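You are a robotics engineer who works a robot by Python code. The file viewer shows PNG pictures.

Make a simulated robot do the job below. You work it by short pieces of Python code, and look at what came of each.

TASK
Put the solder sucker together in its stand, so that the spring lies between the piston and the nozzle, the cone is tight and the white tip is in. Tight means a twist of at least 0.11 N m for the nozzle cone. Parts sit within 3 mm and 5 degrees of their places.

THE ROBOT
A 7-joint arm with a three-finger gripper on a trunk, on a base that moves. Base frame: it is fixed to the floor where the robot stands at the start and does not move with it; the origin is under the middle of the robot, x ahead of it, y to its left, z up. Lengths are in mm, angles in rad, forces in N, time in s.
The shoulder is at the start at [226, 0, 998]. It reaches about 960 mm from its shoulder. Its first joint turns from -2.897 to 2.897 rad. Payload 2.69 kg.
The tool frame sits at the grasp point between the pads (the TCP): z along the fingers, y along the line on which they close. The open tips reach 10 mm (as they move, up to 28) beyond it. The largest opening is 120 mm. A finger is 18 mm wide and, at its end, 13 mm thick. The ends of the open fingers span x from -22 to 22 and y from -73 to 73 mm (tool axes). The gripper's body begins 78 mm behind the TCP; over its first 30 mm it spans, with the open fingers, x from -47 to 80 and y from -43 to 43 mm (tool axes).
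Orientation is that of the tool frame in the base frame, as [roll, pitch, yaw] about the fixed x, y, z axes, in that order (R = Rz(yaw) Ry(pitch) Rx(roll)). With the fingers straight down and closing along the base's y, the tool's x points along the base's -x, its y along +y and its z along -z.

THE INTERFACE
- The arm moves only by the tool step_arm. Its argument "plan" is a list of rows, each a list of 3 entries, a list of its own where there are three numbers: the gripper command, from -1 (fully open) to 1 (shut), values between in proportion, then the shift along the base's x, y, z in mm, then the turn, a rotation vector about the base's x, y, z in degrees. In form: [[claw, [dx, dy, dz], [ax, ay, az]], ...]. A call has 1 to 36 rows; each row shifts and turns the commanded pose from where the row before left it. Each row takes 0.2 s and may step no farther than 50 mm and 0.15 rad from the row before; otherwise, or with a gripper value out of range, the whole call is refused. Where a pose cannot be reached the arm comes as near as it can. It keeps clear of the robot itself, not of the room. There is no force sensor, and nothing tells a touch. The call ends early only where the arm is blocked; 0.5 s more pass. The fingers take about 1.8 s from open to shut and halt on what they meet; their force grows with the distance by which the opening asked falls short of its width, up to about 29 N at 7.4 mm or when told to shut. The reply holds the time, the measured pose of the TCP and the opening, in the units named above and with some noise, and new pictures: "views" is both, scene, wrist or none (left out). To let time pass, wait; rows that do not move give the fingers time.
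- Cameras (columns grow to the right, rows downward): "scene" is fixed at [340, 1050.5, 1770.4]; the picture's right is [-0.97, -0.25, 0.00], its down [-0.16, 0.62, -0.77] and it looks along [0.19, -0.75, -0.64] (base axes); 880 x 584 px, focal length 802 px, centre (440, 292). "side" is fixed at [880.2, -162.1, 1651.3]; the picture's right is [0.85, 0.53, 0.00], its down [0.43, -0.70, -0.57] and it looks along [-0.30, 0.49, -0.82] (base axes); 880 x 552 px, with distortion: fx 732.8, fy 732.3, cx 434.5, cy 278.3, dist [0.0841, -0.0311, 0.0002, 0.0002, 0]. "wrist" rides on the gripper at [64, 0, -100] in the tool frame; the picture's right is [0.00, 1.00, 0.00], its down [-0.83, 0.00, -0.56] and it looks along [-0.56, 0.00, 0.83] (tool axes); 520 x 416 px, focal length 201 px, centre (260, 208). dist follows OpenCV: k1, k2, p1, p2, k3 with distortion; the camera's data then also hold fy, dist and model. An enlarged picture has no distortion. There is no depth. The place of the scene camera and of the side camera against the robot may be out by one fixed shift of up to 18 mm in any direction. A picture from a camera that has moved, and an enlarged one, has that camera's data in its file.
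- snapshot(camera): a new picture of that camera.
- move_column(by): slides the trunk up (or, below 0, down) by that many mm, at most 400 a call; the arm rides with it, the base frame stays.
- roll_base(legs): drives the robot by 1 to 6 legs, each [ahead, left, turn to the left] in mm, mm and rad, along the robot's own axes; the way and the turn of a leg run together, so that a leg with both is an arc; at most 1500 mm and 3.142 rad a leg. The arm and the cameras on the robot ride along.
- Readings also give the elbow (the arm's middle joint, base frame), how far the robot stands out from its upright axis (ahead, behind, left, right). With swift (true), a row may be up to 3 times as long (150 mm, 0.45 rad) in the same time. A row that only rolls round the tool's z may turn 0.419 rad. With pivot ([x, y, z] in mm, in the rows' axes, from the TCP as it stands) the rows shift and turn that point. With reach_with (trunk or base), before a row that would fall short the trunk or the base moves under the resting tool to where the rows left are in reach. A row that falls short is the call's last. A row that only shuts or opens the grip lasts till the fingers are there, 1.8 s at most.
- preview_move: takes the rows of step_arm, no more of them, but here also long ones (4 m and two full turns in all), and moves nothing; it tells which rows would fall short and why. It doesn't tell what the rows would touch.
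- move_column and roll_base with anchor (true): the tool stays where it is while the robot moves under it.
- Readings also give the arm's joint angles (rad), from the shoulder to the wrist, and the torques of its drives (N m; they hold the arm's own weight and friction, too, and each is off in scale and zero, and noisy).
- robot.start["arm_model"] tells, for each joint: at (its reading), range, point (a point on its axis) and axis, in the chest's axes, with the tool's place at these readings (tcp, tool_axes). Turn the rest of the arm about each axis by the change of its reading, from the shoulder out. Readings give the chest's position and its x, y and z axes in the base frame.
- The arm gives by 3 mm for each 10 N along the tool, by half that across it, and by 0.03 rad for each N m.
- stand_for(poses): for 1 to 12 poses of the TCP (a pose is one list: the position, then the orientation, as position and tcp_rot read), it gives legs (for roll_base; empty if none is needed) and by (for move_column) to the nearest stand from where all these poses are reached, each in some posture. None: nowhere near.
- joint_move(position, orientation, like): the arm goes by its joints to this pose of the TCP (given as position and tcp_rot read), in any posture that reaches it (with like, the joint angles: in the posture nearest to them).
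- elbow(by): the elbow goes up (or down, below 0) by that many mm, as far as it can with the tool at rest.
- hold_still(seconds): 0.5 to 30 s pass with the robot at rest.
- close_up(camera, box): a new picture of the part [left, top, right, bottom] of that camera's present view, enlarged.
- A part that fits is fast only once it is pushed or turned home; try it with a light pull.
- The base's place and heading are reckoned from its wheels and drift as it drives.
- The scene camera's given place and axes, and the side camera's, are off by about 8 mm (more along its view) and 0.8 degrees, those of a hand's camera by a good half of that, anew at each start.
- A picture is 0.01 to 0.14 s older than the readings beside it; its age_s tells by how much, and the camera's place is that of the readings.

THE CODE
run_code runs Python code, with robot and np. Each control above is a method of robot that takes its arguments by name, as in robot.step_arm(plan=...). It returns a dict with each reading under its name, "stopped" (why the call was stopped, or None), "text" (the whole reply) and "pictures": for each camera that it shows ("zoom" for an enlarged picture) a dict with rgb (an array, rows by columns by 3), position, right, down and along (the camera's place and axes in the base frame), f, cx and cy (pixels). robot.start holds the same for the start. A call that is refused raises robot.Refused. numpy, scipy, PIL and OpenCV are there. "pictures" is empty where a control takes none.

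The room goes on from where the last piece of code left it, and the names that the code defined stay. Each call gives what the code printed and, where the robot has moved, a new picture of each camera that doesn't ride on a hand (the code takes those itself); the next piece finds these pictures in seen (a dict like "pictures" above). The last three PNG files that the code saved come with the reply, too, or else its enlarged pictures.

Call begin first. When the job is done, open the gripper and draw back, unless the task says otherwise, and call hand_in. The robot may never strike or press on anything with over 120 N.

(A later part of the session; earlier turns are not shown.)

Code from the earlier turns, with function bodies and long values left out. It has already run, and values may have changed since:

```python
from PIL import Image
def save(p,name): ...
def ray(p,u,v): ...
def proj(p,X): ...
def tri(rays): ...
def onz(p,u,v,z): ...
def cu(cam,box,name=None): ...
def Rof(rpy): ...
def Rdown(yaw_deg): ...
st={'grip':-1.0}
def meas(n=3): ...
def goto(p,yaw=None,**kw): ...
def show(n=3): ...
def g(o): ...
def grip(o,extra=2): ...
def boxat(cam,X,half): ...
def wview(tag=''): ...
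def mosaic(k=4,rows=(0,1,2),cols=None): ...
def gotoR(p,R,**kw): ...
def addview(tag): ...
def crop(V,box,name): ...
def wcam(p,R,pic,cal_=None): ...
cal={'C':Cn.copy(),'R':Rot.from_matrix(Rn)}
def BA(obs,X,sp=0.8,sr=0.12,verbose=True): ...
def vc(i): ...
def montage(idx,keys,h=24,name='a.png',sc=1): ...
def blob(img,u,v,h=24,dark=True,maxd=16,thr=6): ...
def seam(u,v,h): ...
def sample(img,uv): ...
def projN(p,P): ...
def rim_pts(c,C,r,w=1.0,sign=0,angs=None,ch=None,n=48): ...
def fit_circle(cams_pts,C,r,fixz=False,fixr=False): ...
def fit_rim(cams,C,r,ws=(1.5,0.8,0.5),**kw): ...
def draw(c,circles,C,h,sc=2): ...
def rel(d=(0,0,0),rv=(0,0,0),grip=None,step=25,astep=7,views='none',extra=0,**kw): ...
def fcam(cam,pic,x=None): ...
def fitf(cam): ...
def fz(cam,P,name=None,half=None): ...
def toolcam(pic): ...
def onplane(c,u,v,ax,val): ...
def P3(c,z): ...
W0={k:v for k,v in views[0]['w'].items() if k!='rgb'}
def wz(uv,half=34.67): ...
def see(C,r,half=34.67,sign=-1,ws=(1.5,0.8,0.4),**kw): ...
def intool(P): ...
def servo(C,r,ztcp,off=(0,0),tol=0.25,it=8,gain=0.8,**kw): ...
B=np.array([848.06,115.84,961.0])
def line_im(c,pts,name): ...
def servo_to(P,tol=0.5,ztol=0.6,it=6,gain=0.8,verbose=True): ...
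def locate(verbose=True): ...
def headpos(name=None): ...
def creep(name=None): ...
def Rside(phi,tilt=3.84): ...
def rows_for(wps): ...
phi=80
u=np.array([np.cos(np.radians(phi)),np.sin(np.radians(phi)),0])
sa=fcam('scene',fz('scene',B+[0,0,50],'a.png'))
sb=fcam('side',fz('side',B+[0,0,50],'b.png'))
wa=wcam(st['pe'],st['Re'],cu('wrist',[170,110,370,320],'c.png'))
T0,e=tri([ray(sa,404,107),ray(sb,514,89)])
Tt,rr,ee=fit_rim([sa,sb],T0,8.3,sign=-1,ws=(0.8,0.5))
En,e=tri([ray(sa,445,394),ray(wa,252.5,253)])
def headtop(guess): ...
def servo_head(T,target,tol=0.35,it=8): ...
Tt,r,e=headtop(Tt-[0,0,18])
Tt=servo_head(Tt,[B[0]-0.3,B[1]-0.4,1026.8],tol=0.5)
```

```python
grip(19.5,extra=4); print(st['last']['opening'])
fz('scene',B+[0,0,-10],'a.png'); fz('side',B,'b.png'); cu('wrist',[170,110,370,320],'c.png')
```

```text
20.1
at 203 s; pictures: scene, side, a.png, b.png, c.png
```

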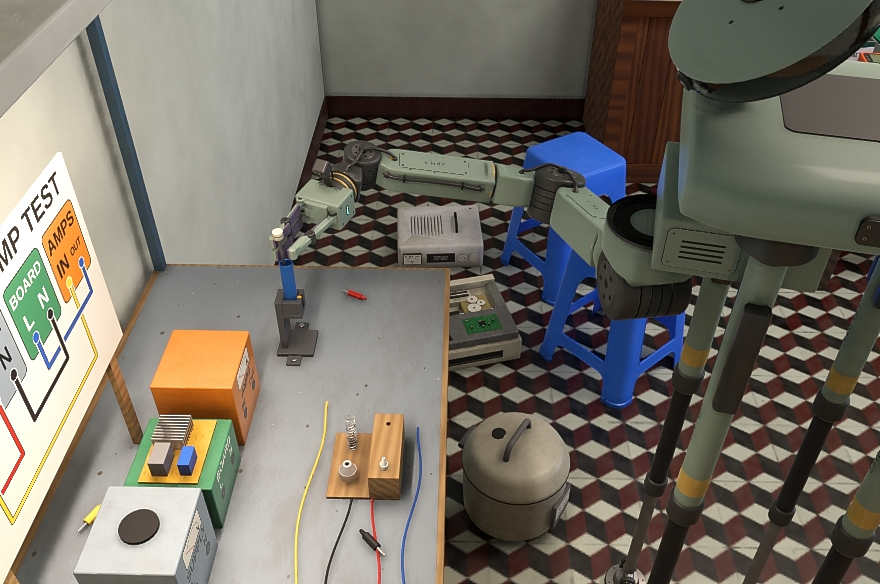

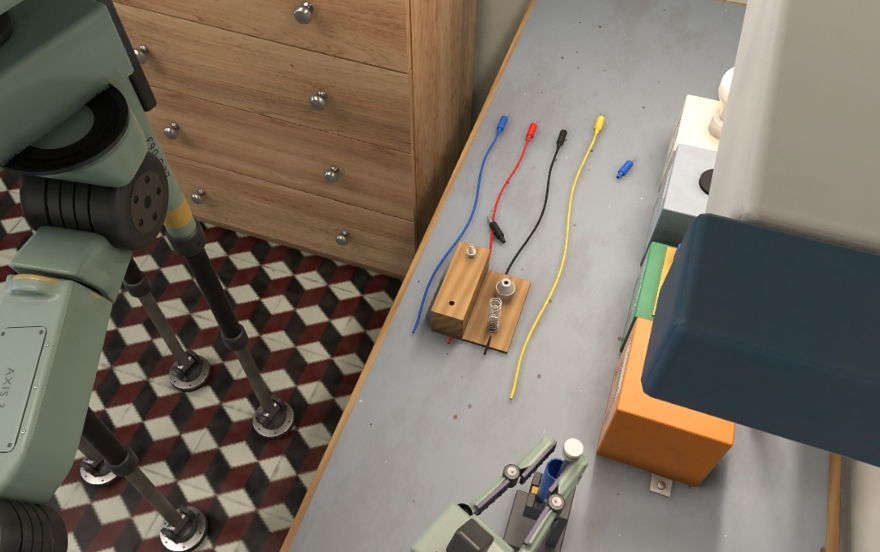

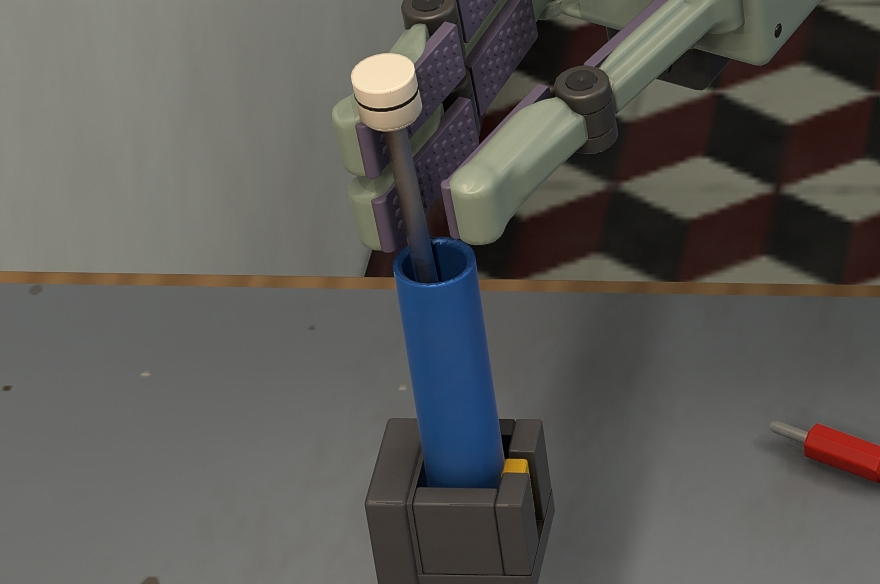

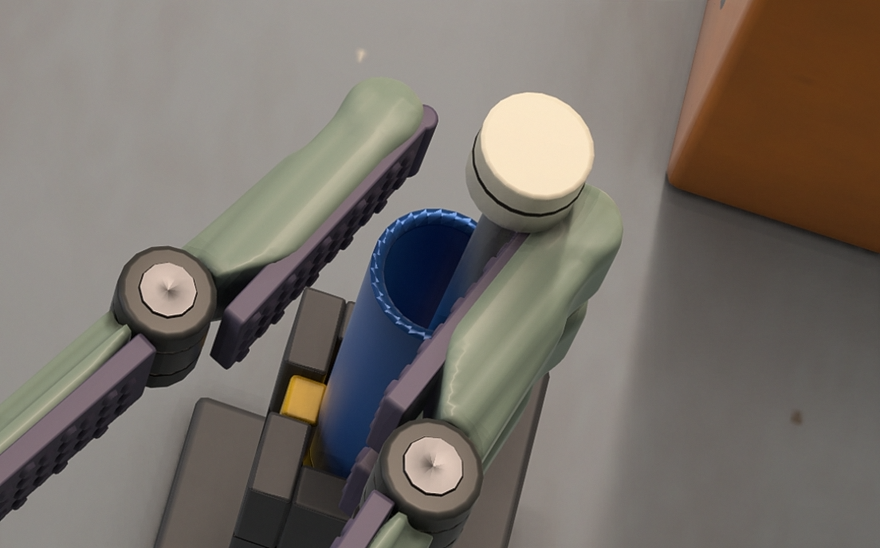

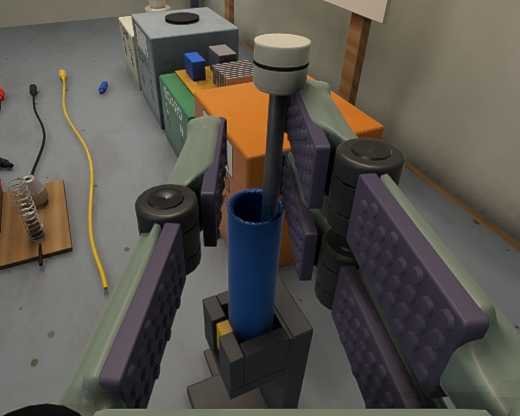

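```python
grip(28,extra=3); print(st['last']['opening'])
fz('scene',B+[0,0,10],'a.png'); fz('side',B,'b.png'); cu('wrist',[170,110,370,320],'c.png')
```

```text
27.9
at 204 s; pictures: scene, side, a.png, b.png, c.png
```

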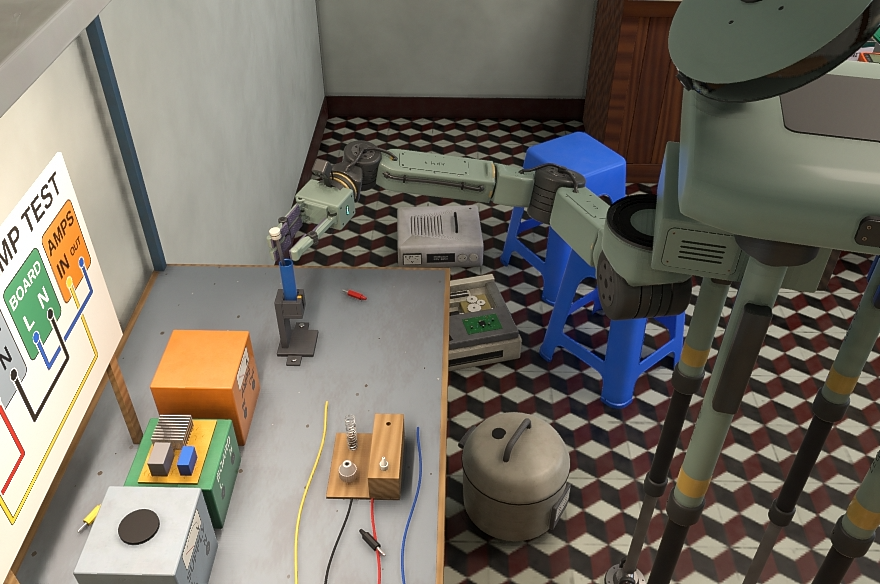

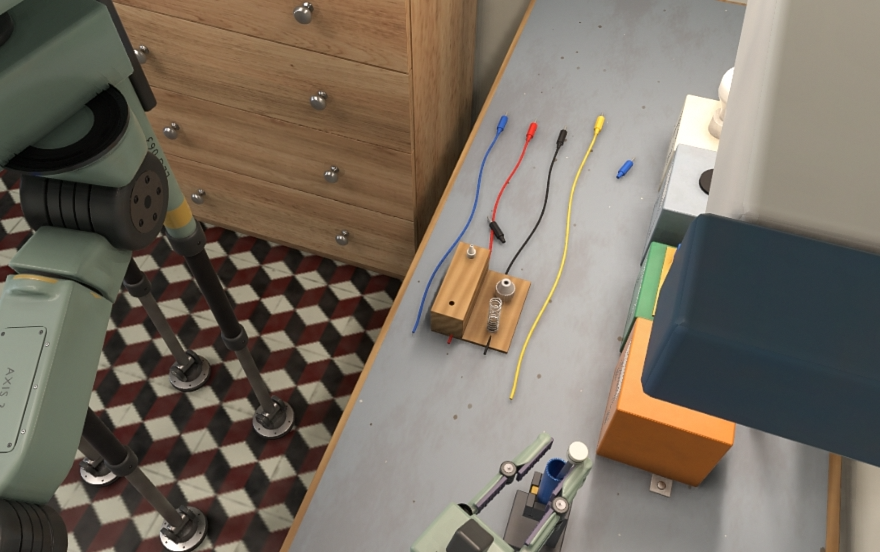

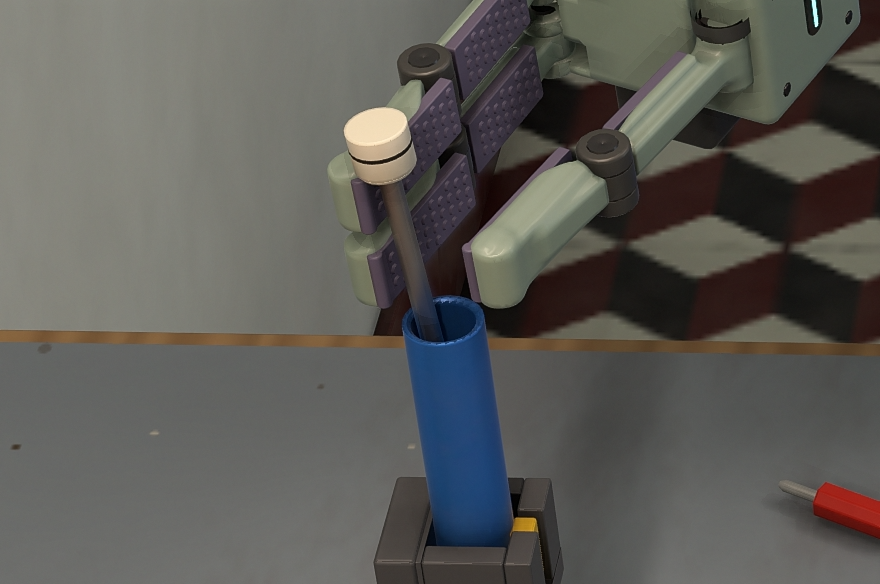

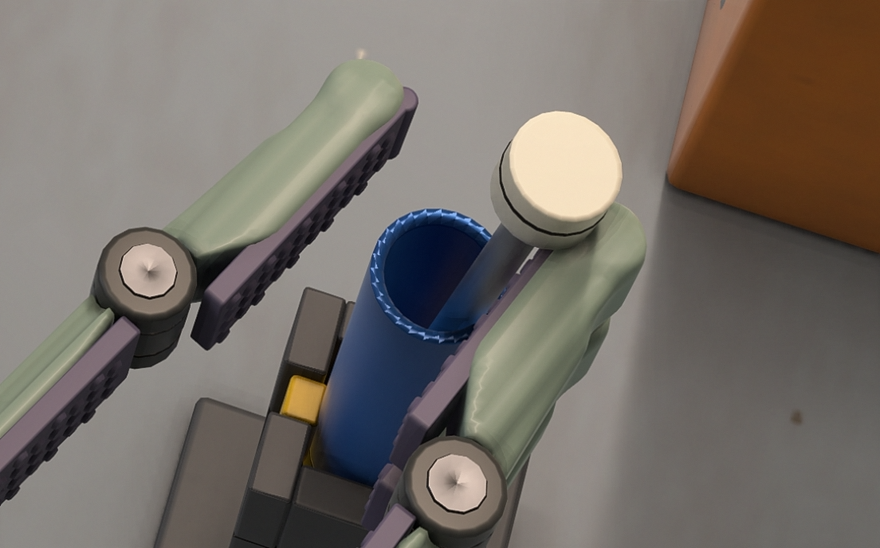

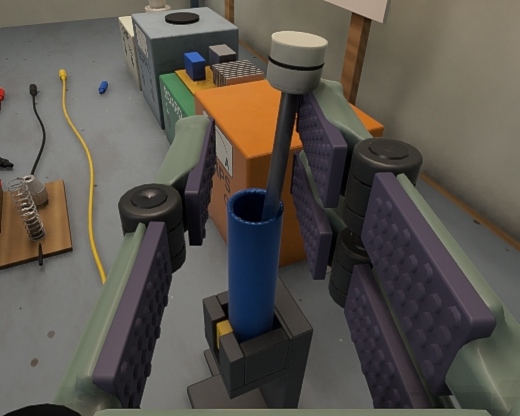

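```python
meas(1); print(st['T'])
rel([0,0,-10],step=2); meas(1); print(st['T'],st['last']['position']); cu('wrist',[170,110,370,320],'b.png')
rel([0,0,-15],step=2); meas(1); print(st['T'],st['last']['position'])
fz('scene',B+[0,0,10],'a.png'); cu('wrist',[170,110,370,320],'c.png')
```

```text
[-0.26 18.56 10.32  1.59  1.58 -0.27  0.1 ]
[-0.56 18.58 10.4   1.73  1.58 -0.23  0.09] [844.7, 95.3, 980.1]
[-0.39 18.62 10.34  2.11  1.59 -0.2   0.06] [843.5, 95.0, 963.8]
at 209 s; pictures: scene, side, b.png, a.png, c.png
```

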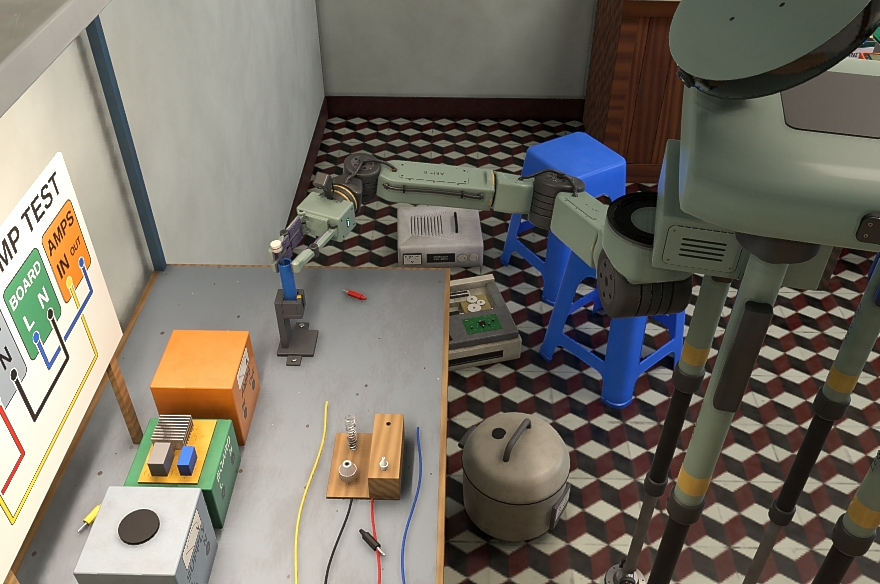

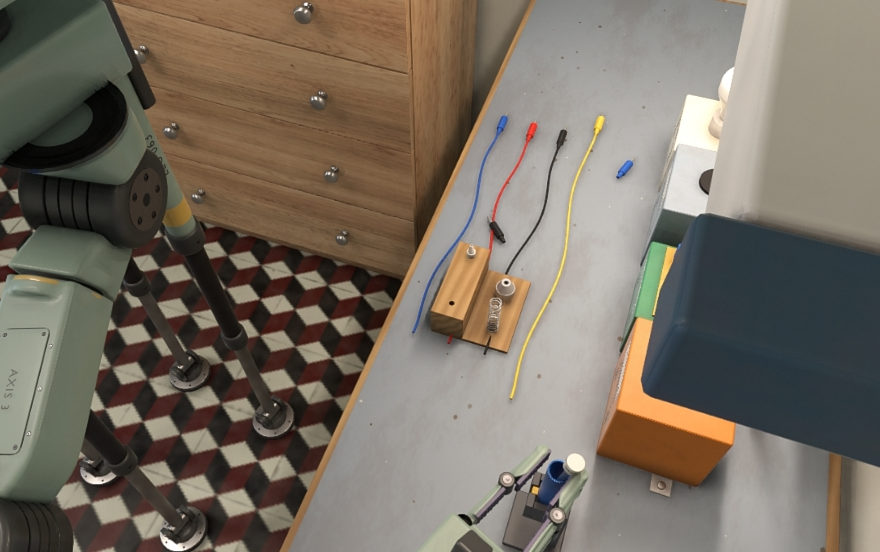

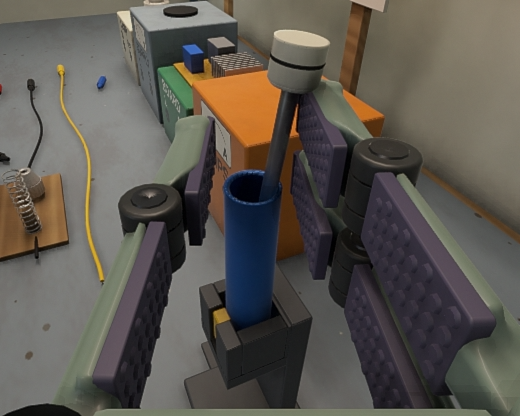

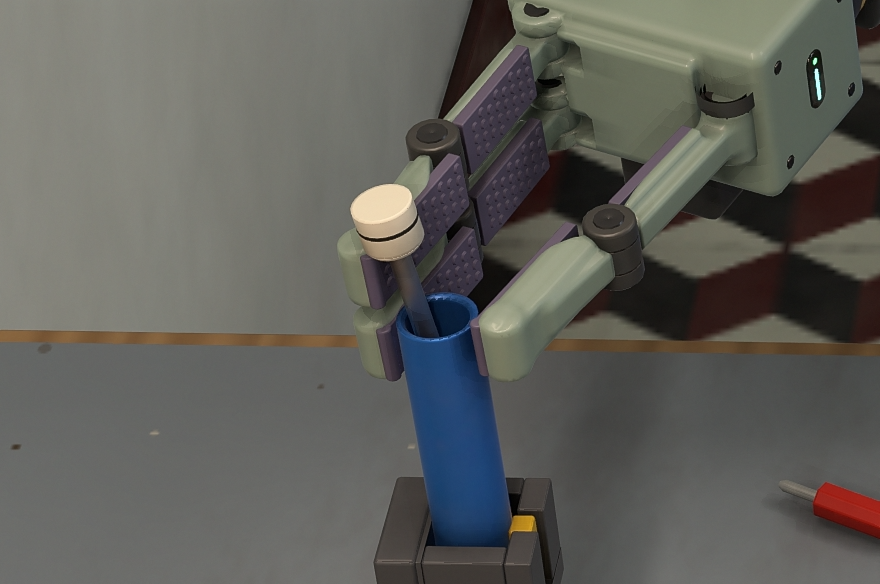

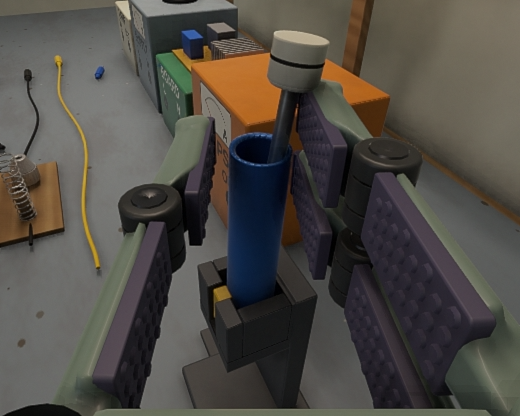

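```python
rel([0,0,-8],step=1.5); meas(1); print(st['T'],st['last']['position']); cu('wrist',[170,110,370,320],'b.png')
rel([0,0,-8],step=1.5); meas(1); print(st['T'],st['last']['position'])
fz('scene',B+[0,0,10],'a.png'); cu('wrist',[170,110,370,320],'c.png')
```

```text
[-0.2  18.58 10.25  1.92  1.58 -0.17  0.07] [843.4, 95.4, 956.4]
[-0.32 18.87 10.46  2.26  1.61 -0.11  0.09] [843.6, 97.6, 948.2]
at 213 s; pictures: scene, side, b.png, a.png, c.png
```

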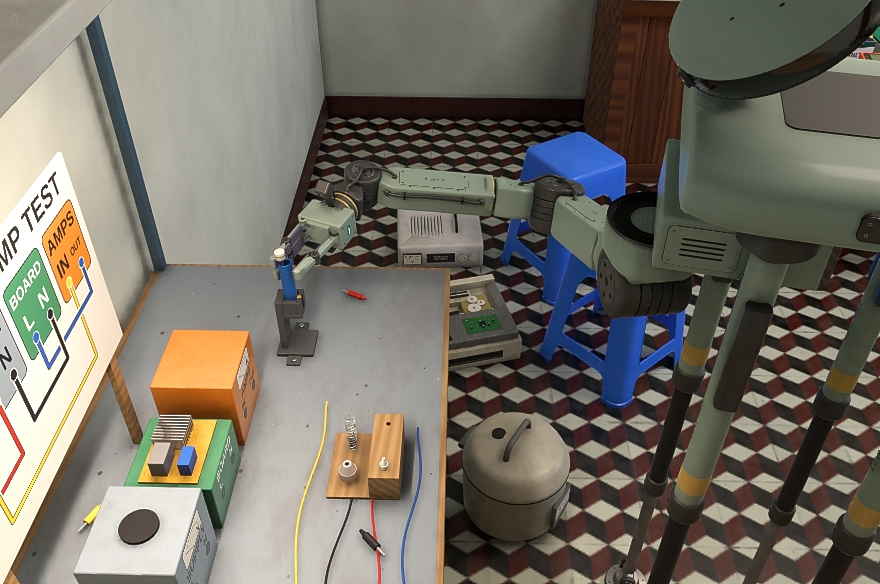

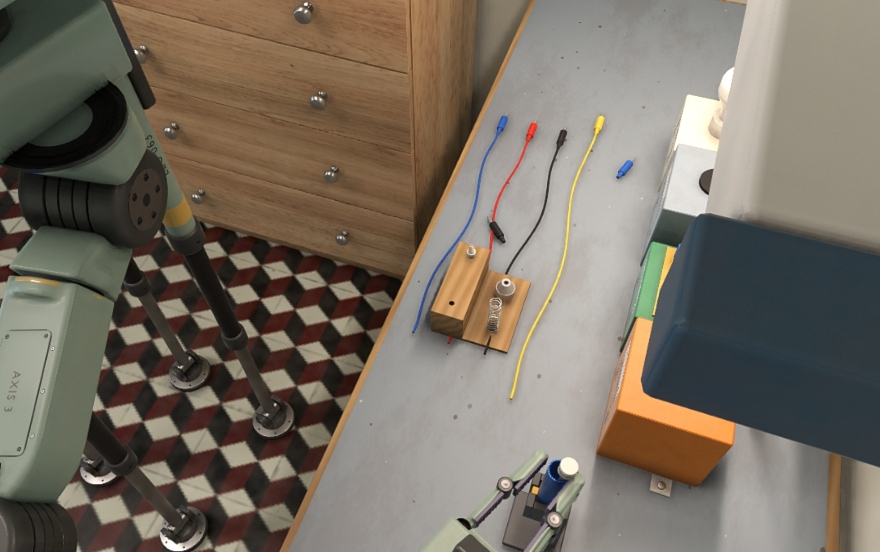

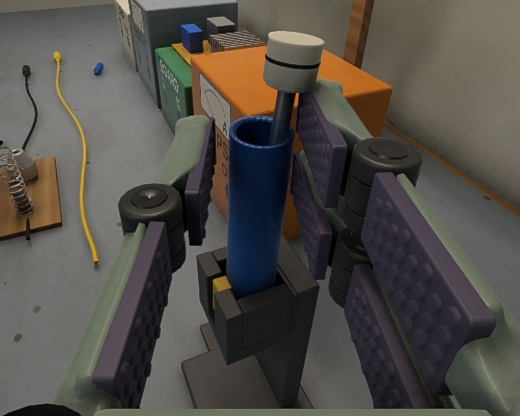

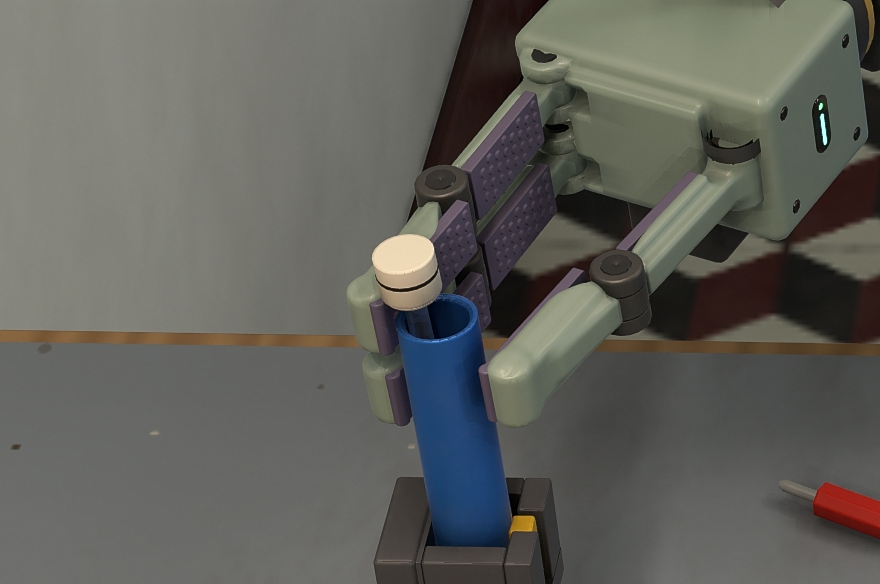

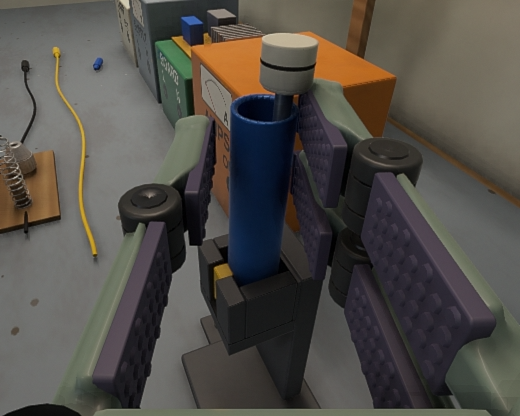

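```python
rel([0,0,-10],step=1.5); meas(1); print(st['T'],st['last']['position']); cu('wrist',[170,110,370,320],'b.png')
fz('scene',B+[0,0,10],'a.png'); fz('side',B,'c.png')
```

```text
[-0.46 18.58 10.24  2.17  1.56 -0.11  0.05] [843.5, 97.5, 938.4]
at 215 s; pictures: scene, side, b.png, a.png, c.png
```

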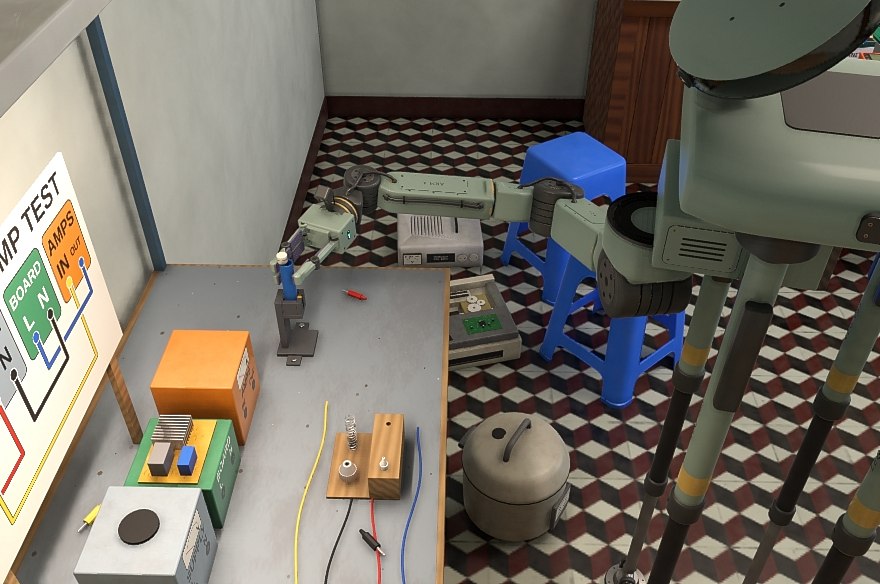

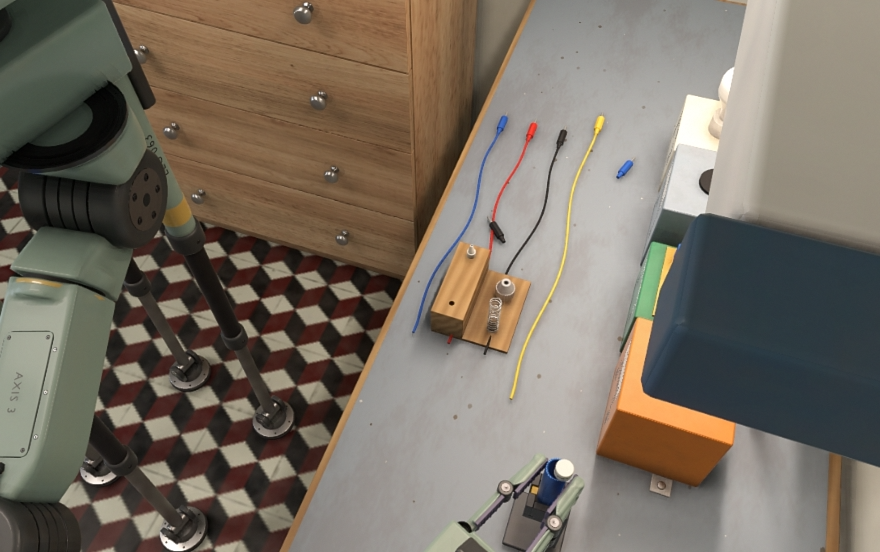

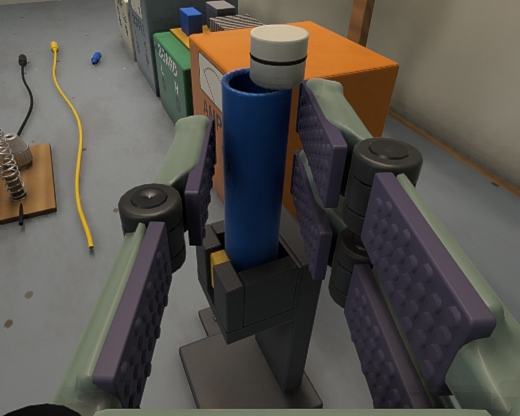

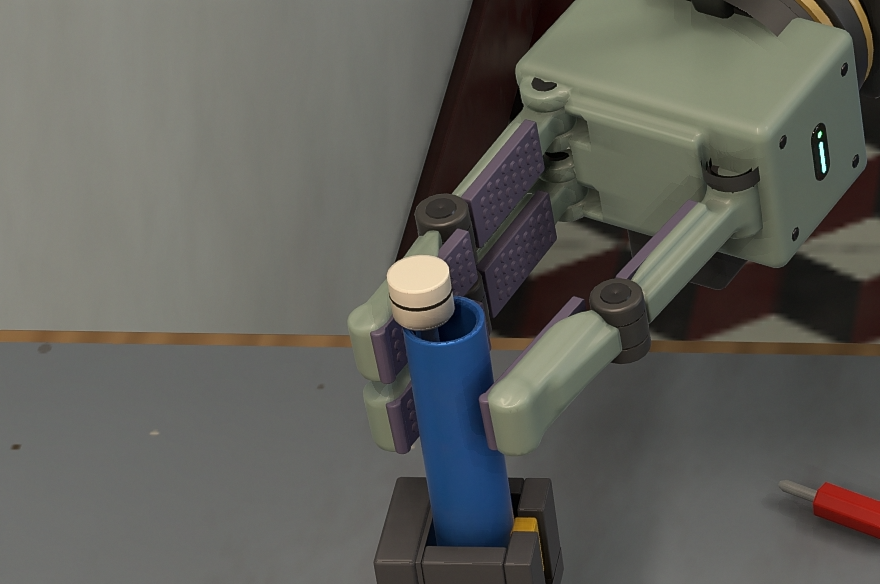

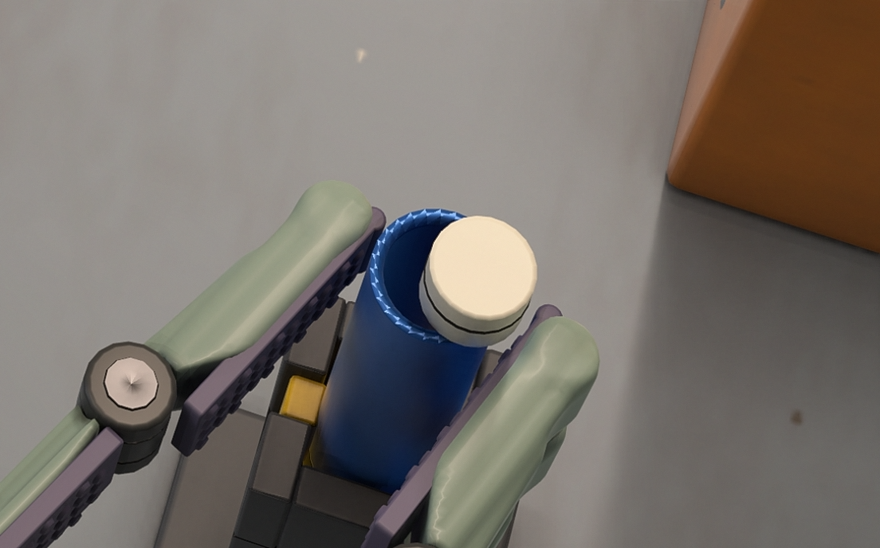

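```python
grip(50); rel(-70*u,step=10); print(st['last']['elbow'])
goto([800,60,1030],step=20); print(st['last']['elbow'])
for tilt,P in ((35,[785,80,1040]),(65,[780,100,1040]),(90,[780,116,1040])):
    gotoR(P,Rside(phi,tilt),step=15,astep=5); print(st['last']['elbow'],st['last']['joint angles'])
goto([849,114,1020],-120,grip=g(40)); locate()
Hh,r,e=headtop(B+[5,-3,14]); print(Hh,r,e)
save(st['a'],'a.png'); cu('wrist',[215,120,325,208],'b.png'); print(st['J'])
```

```text
[430.5, -218.2, 929.7]
[411.3, -234.9, 967.7]
[419.7, -225.3, 1112.3] [1.302, 1.799, -1.384, 1.703, -0.508, 1.176, -1.058]
[467.2, -183.2, 1168.7] [1.119, 1.955, -1.316, 1.677, -0.86, 1.442, -0.731]
[523.7, -118.5, 1194.4] [0.866, 2.03, -1.349, 1.611, -1.093, 1.756, -0.546]
loc [ 846.33  118.79 1021.31] sd [0.18 0.21 0.06] yaw,tx,ty [-120.12    0.21    0.3 ] | cmd [ 849.  114. 1020.] meas [ 844.9  119.5 1022.1] n 12 maxres 0.17 open 40.0
[854.17 114.73 975.12] 8.626058797754208 0.12912382343488016
[ 0.72  2.02 -1.49  1.37 -1.14  1.73 -0.34]
at 226 s; pictures: scene, side, a.png, b.png
```

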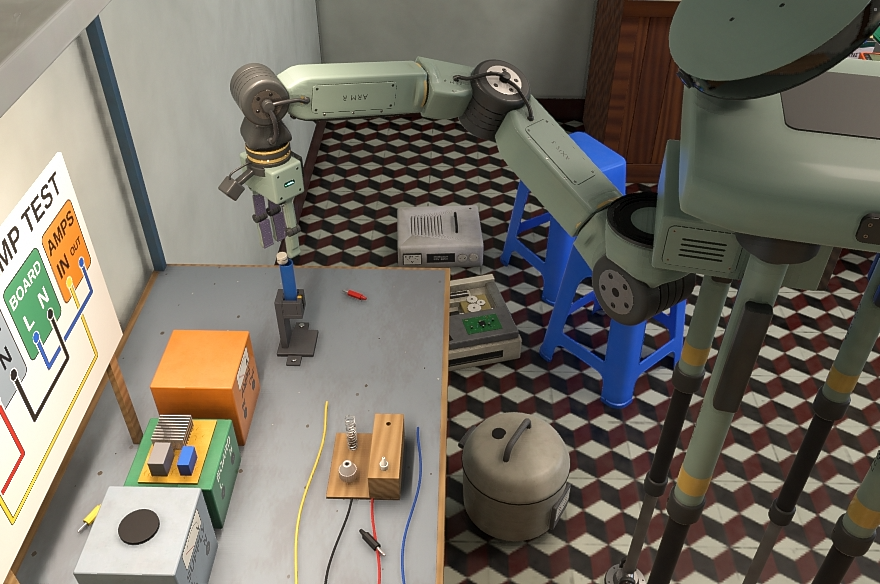

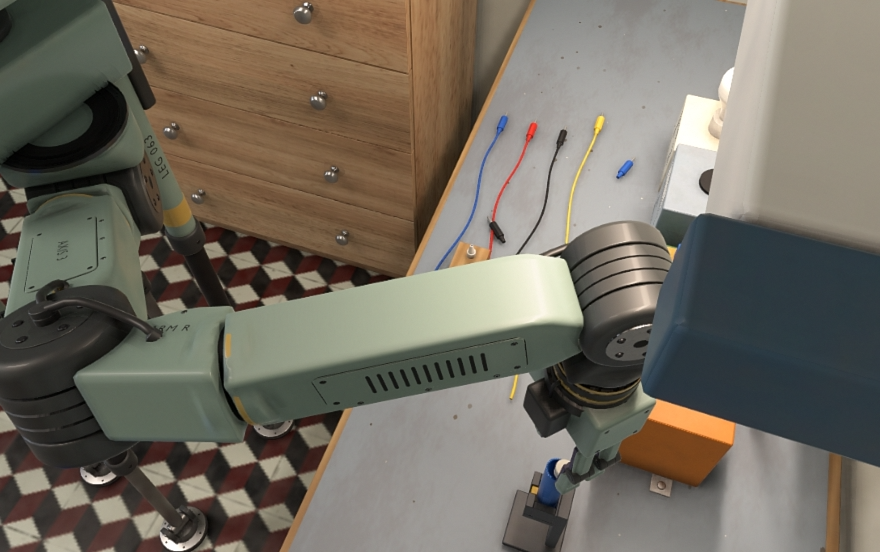

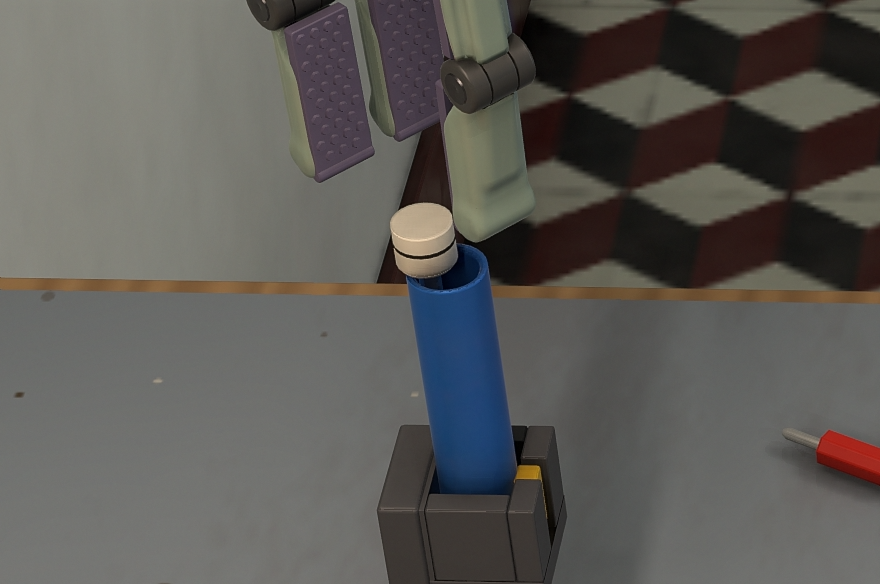

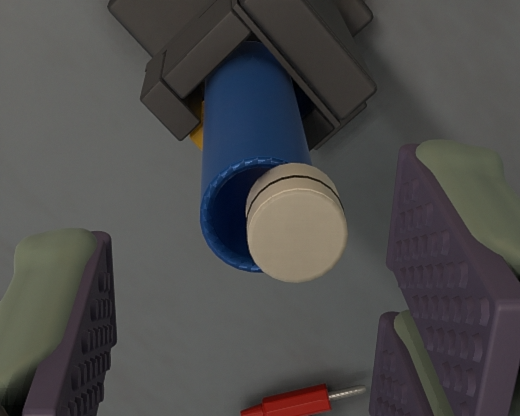

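```python
goto(st['cp']+[1.5,-3,0],-100)
servo_to([B[0]-0.4,B[1],1005],tol=0.8,ztol=1.5)
servo_to([B[0]-0.4,B[1],992],tol=0.5,ztol=0.9,it=8)
fz('scene',B,'a.png')
grip(24,extra=2); cu('wrist',[215,140,325,228],'b.png')
grip(18,extra=4); print(st['last']['opening']); cu('wrist',[215,140,325,228],'c.png')
```

```text
tcp [ 850.23  115.84 1020.51] err [ -2.57  -0.   -15.51] open 40.0
  tcp [ 849.02  115.02 1004.68] err [-1.36  0.82  0.32] open 40.0
  tcp [ 847.8   115.8  1004.75] err [-0.14  0.04  0.25] open 40.0
  tcp [ 847.74  115.68 1004.68] err [ -0.08   0.16 -12.68] open 40.0
  tcp [848.87 115.37 992.52] err [-1.21  0.47 -0.52] open 40.0
  tcp [847.68 116.15 992.57] err [-0.02 -0.31 -0.57] open 40.0
18.0
at 236 s; pictures: scene, side, a.png, b.png, c.png
```

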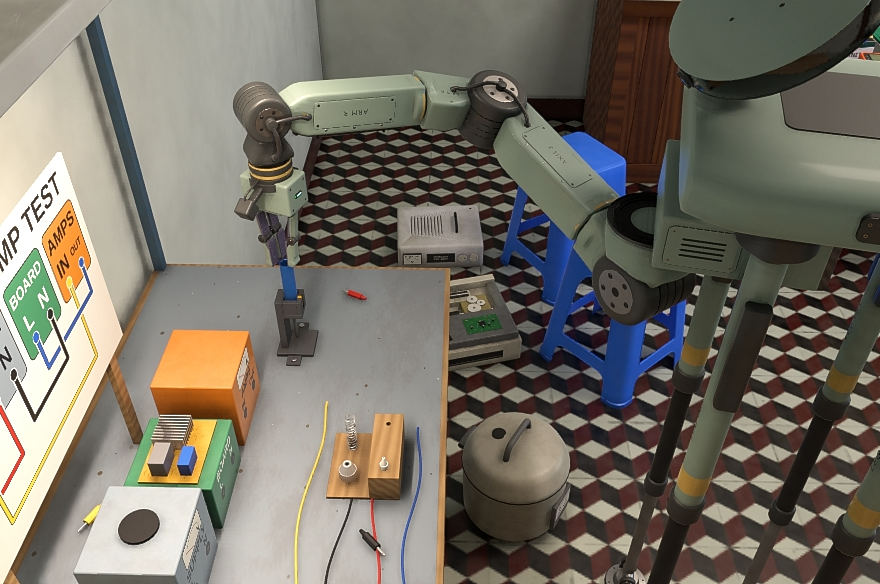

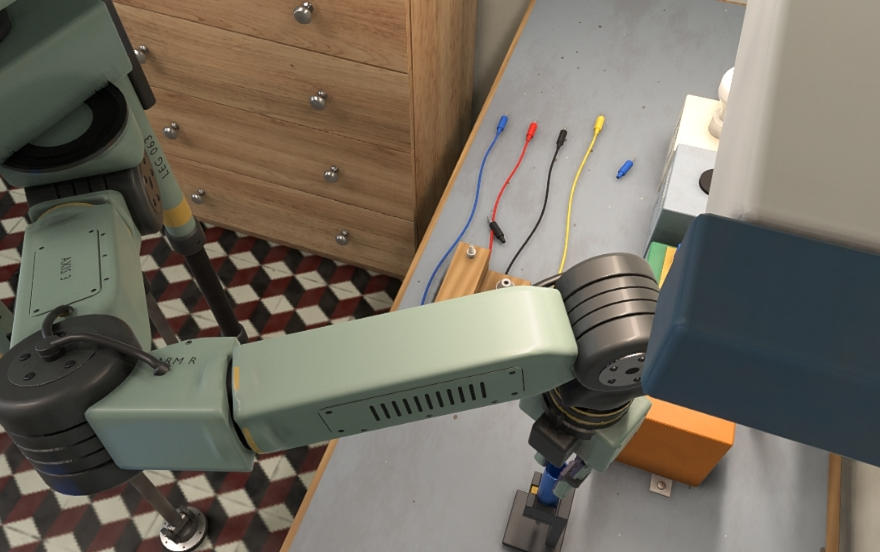

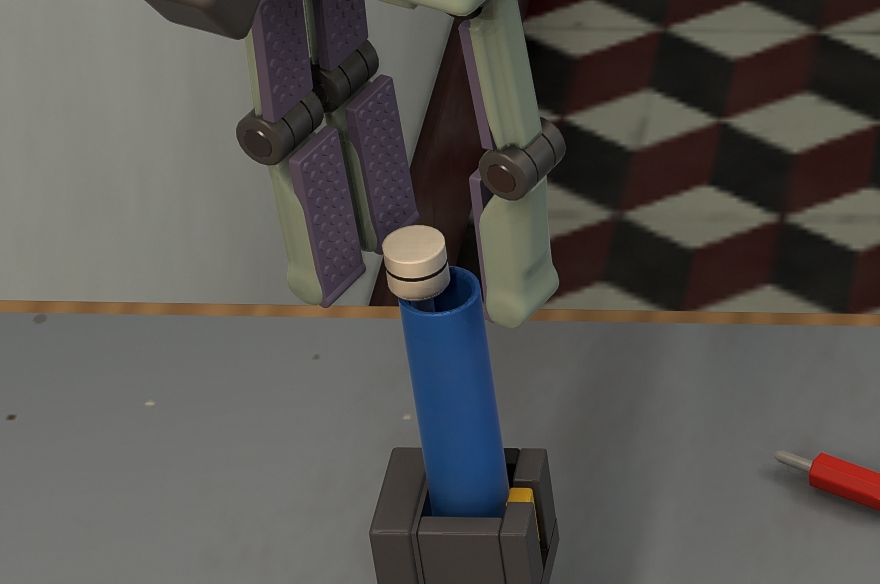

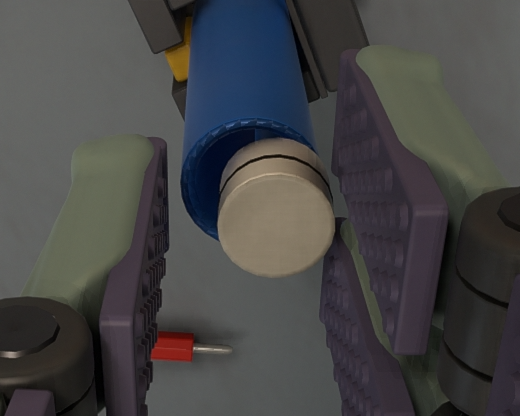

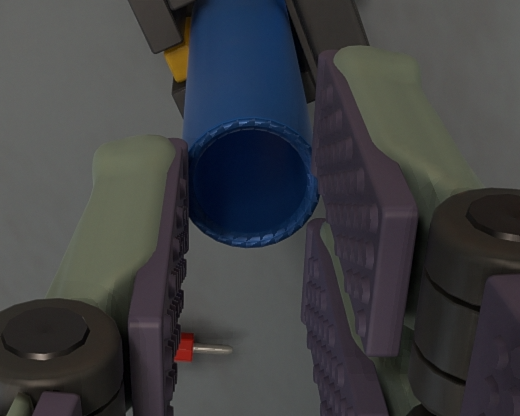

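```python
grip(60); rel([0,0,25],step=10)
def cam_over(P,z):
    off=st['cR'].apply(cal['C']); goto([P[0]-off[0]+1,P[1]-off[1]-1.5,z]); locate()
    c=wcam(st['pe'],st['Re'],W0); print('cam',c['position']); return c
c=cam_over(B,1000+15)
goto(st['cp']-[0,0,50]); locate(); c=wcam(st['pe'],st['Re'],W0); print(c['position'])
zin=wz(proj(c,B)); cz=wcam(st['pe'],st['Re'],zin)
Image.fromarray(np.clip((zin['rgb']/255.)**0.55*255,0,255).astype(np.uint8)).save('a.png')
fz('scene',B-[0,0,120],'b.png'); fz('side',B-[0,0,60],'c.png')
```

```text
loc [ 845.53   53.8  1015.25] sd [0.24 0.27 0.12] yaw,tx,ty [-100.19    0.12    0.36] | cmd [ 843.92   49.85 1015.  ] meas [ 844.4   54.7 1014.9] n 7 maxres 0.19 open 60.3
cam [ 851.52  118.06 1116.95]
loc [844.6   53.99 965.94] sd [0.2  0.22 0.1 ] yaw,tx,ty [-100.2     0.17    0.33] | cmd [843.92  49.85 965.  ] meas [842.5  54.8 966.8] n 6 maxres 0.20 open 60.3
[ 850.55  118.17 1067.7 ]
at 241 s; pictures: scene, side, a.png, b.png, c.png
```

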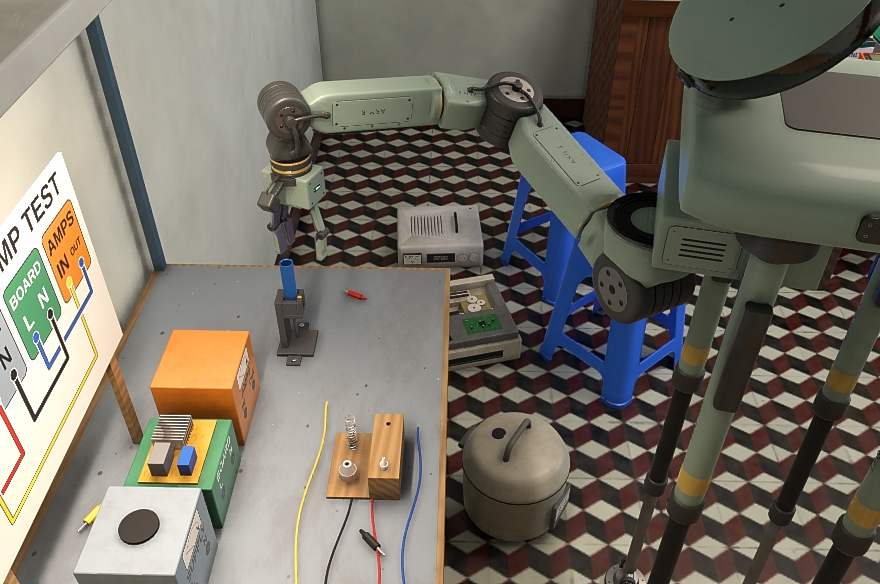

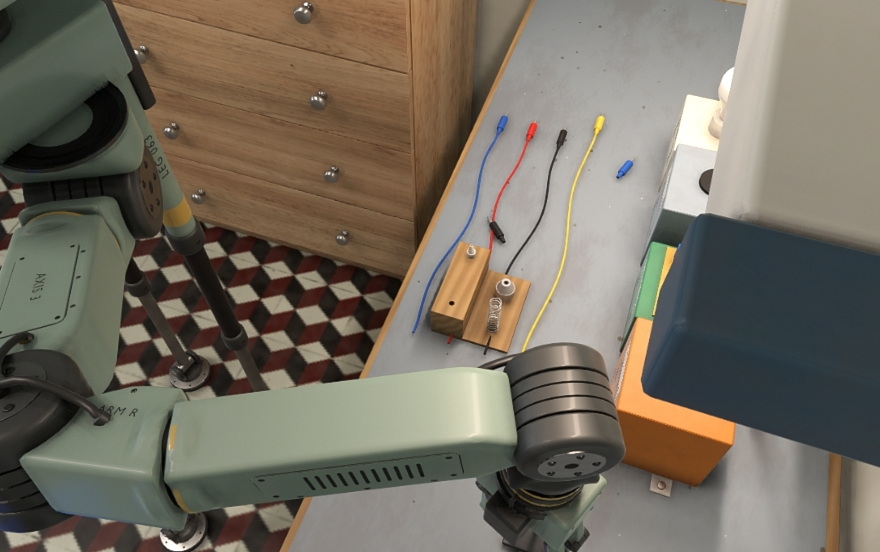

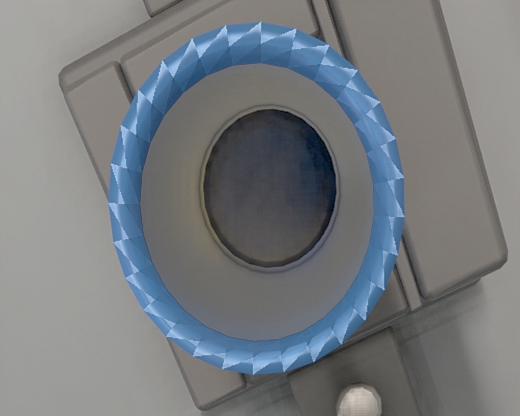

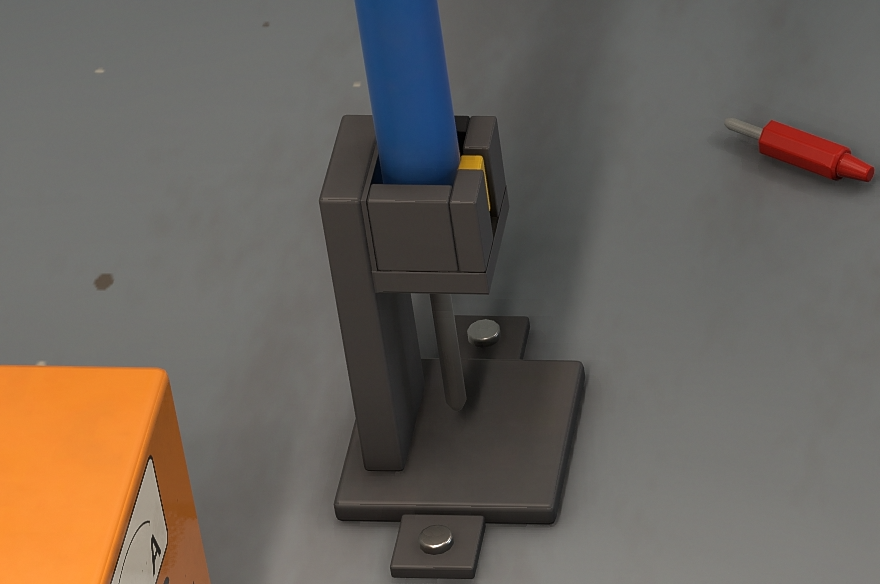

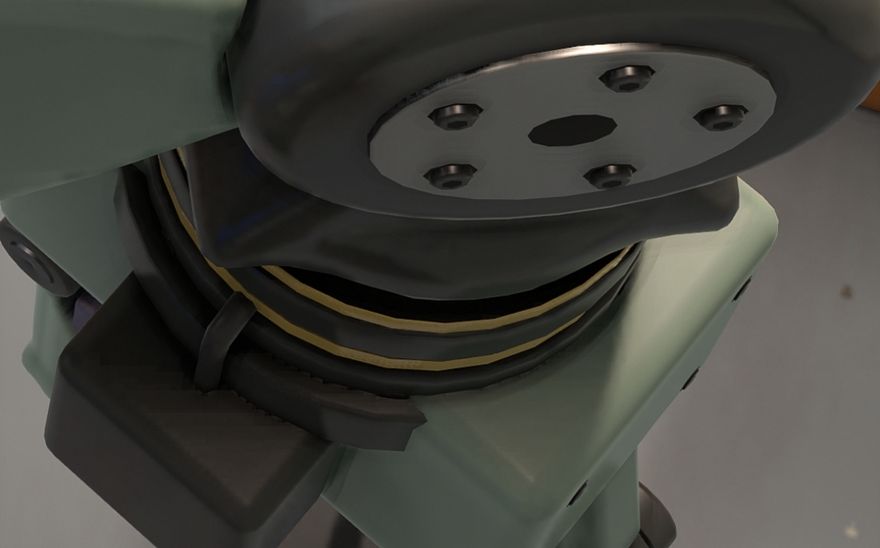

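```python
Hp,rp,e=fit_rim([cz],np.array([B[0],B[1],890]),8.3,sign=1,ws=(1.0,0.6),fixr=True); print('head',Hp,e)
Bn,rb,e=fit_rim([cz],B,8.75,ws=(0.8,0.5),sign=1,ch=[-1,0,1],fixz=True); print('mouth',Bn,rb,e)
goto(st['cp']+[0,0,60]); goto([760,200,1020],-70,grip=g(28)); 
Sc=np.array([677.15,314.0,850.0])
goto([679,312,930]); servo_to([Sc[0],Sc[1],895],tol=0.8,ztol=1.5)
sa=fcam('scene',fz('scene',Sc-[0,0,15],'a.png')); sb=fcam('side',fz('side',Sc-[0,0,15],'b.png')); wa=wcam(st['pe'],st['Re'],cu('wrist',[215,110,325,198],'c.png'))
circ=[(Sc,7.5),(Sc-[0,0,65],7.5)]
Image.fromarray(np.hstack([draw(c,circ,Sc-[0,0,28],130,sc=2) for c in (sa,wa)])).save('c.png')
```

```text
head [847.91 115.83 887.83] 0.03413162444161433
mouth [847.84 115.78 961.  ] 8.735498009782297 0.022621681166836716
  tcp [678.65 315.96 929.11] err [ -1.5   -1.96 -34.11] open 27.9
  tcp [677.07 315.26 896.3 ] err [ 0.08 -1.26 -1.3 ] open 27.9
  tcp [677.31 314.33 895.22] err [-0.16 -0.33 -0.22] open 27.9
at 249 s; pictures: scene, side, a.png, b.png, c.png
```

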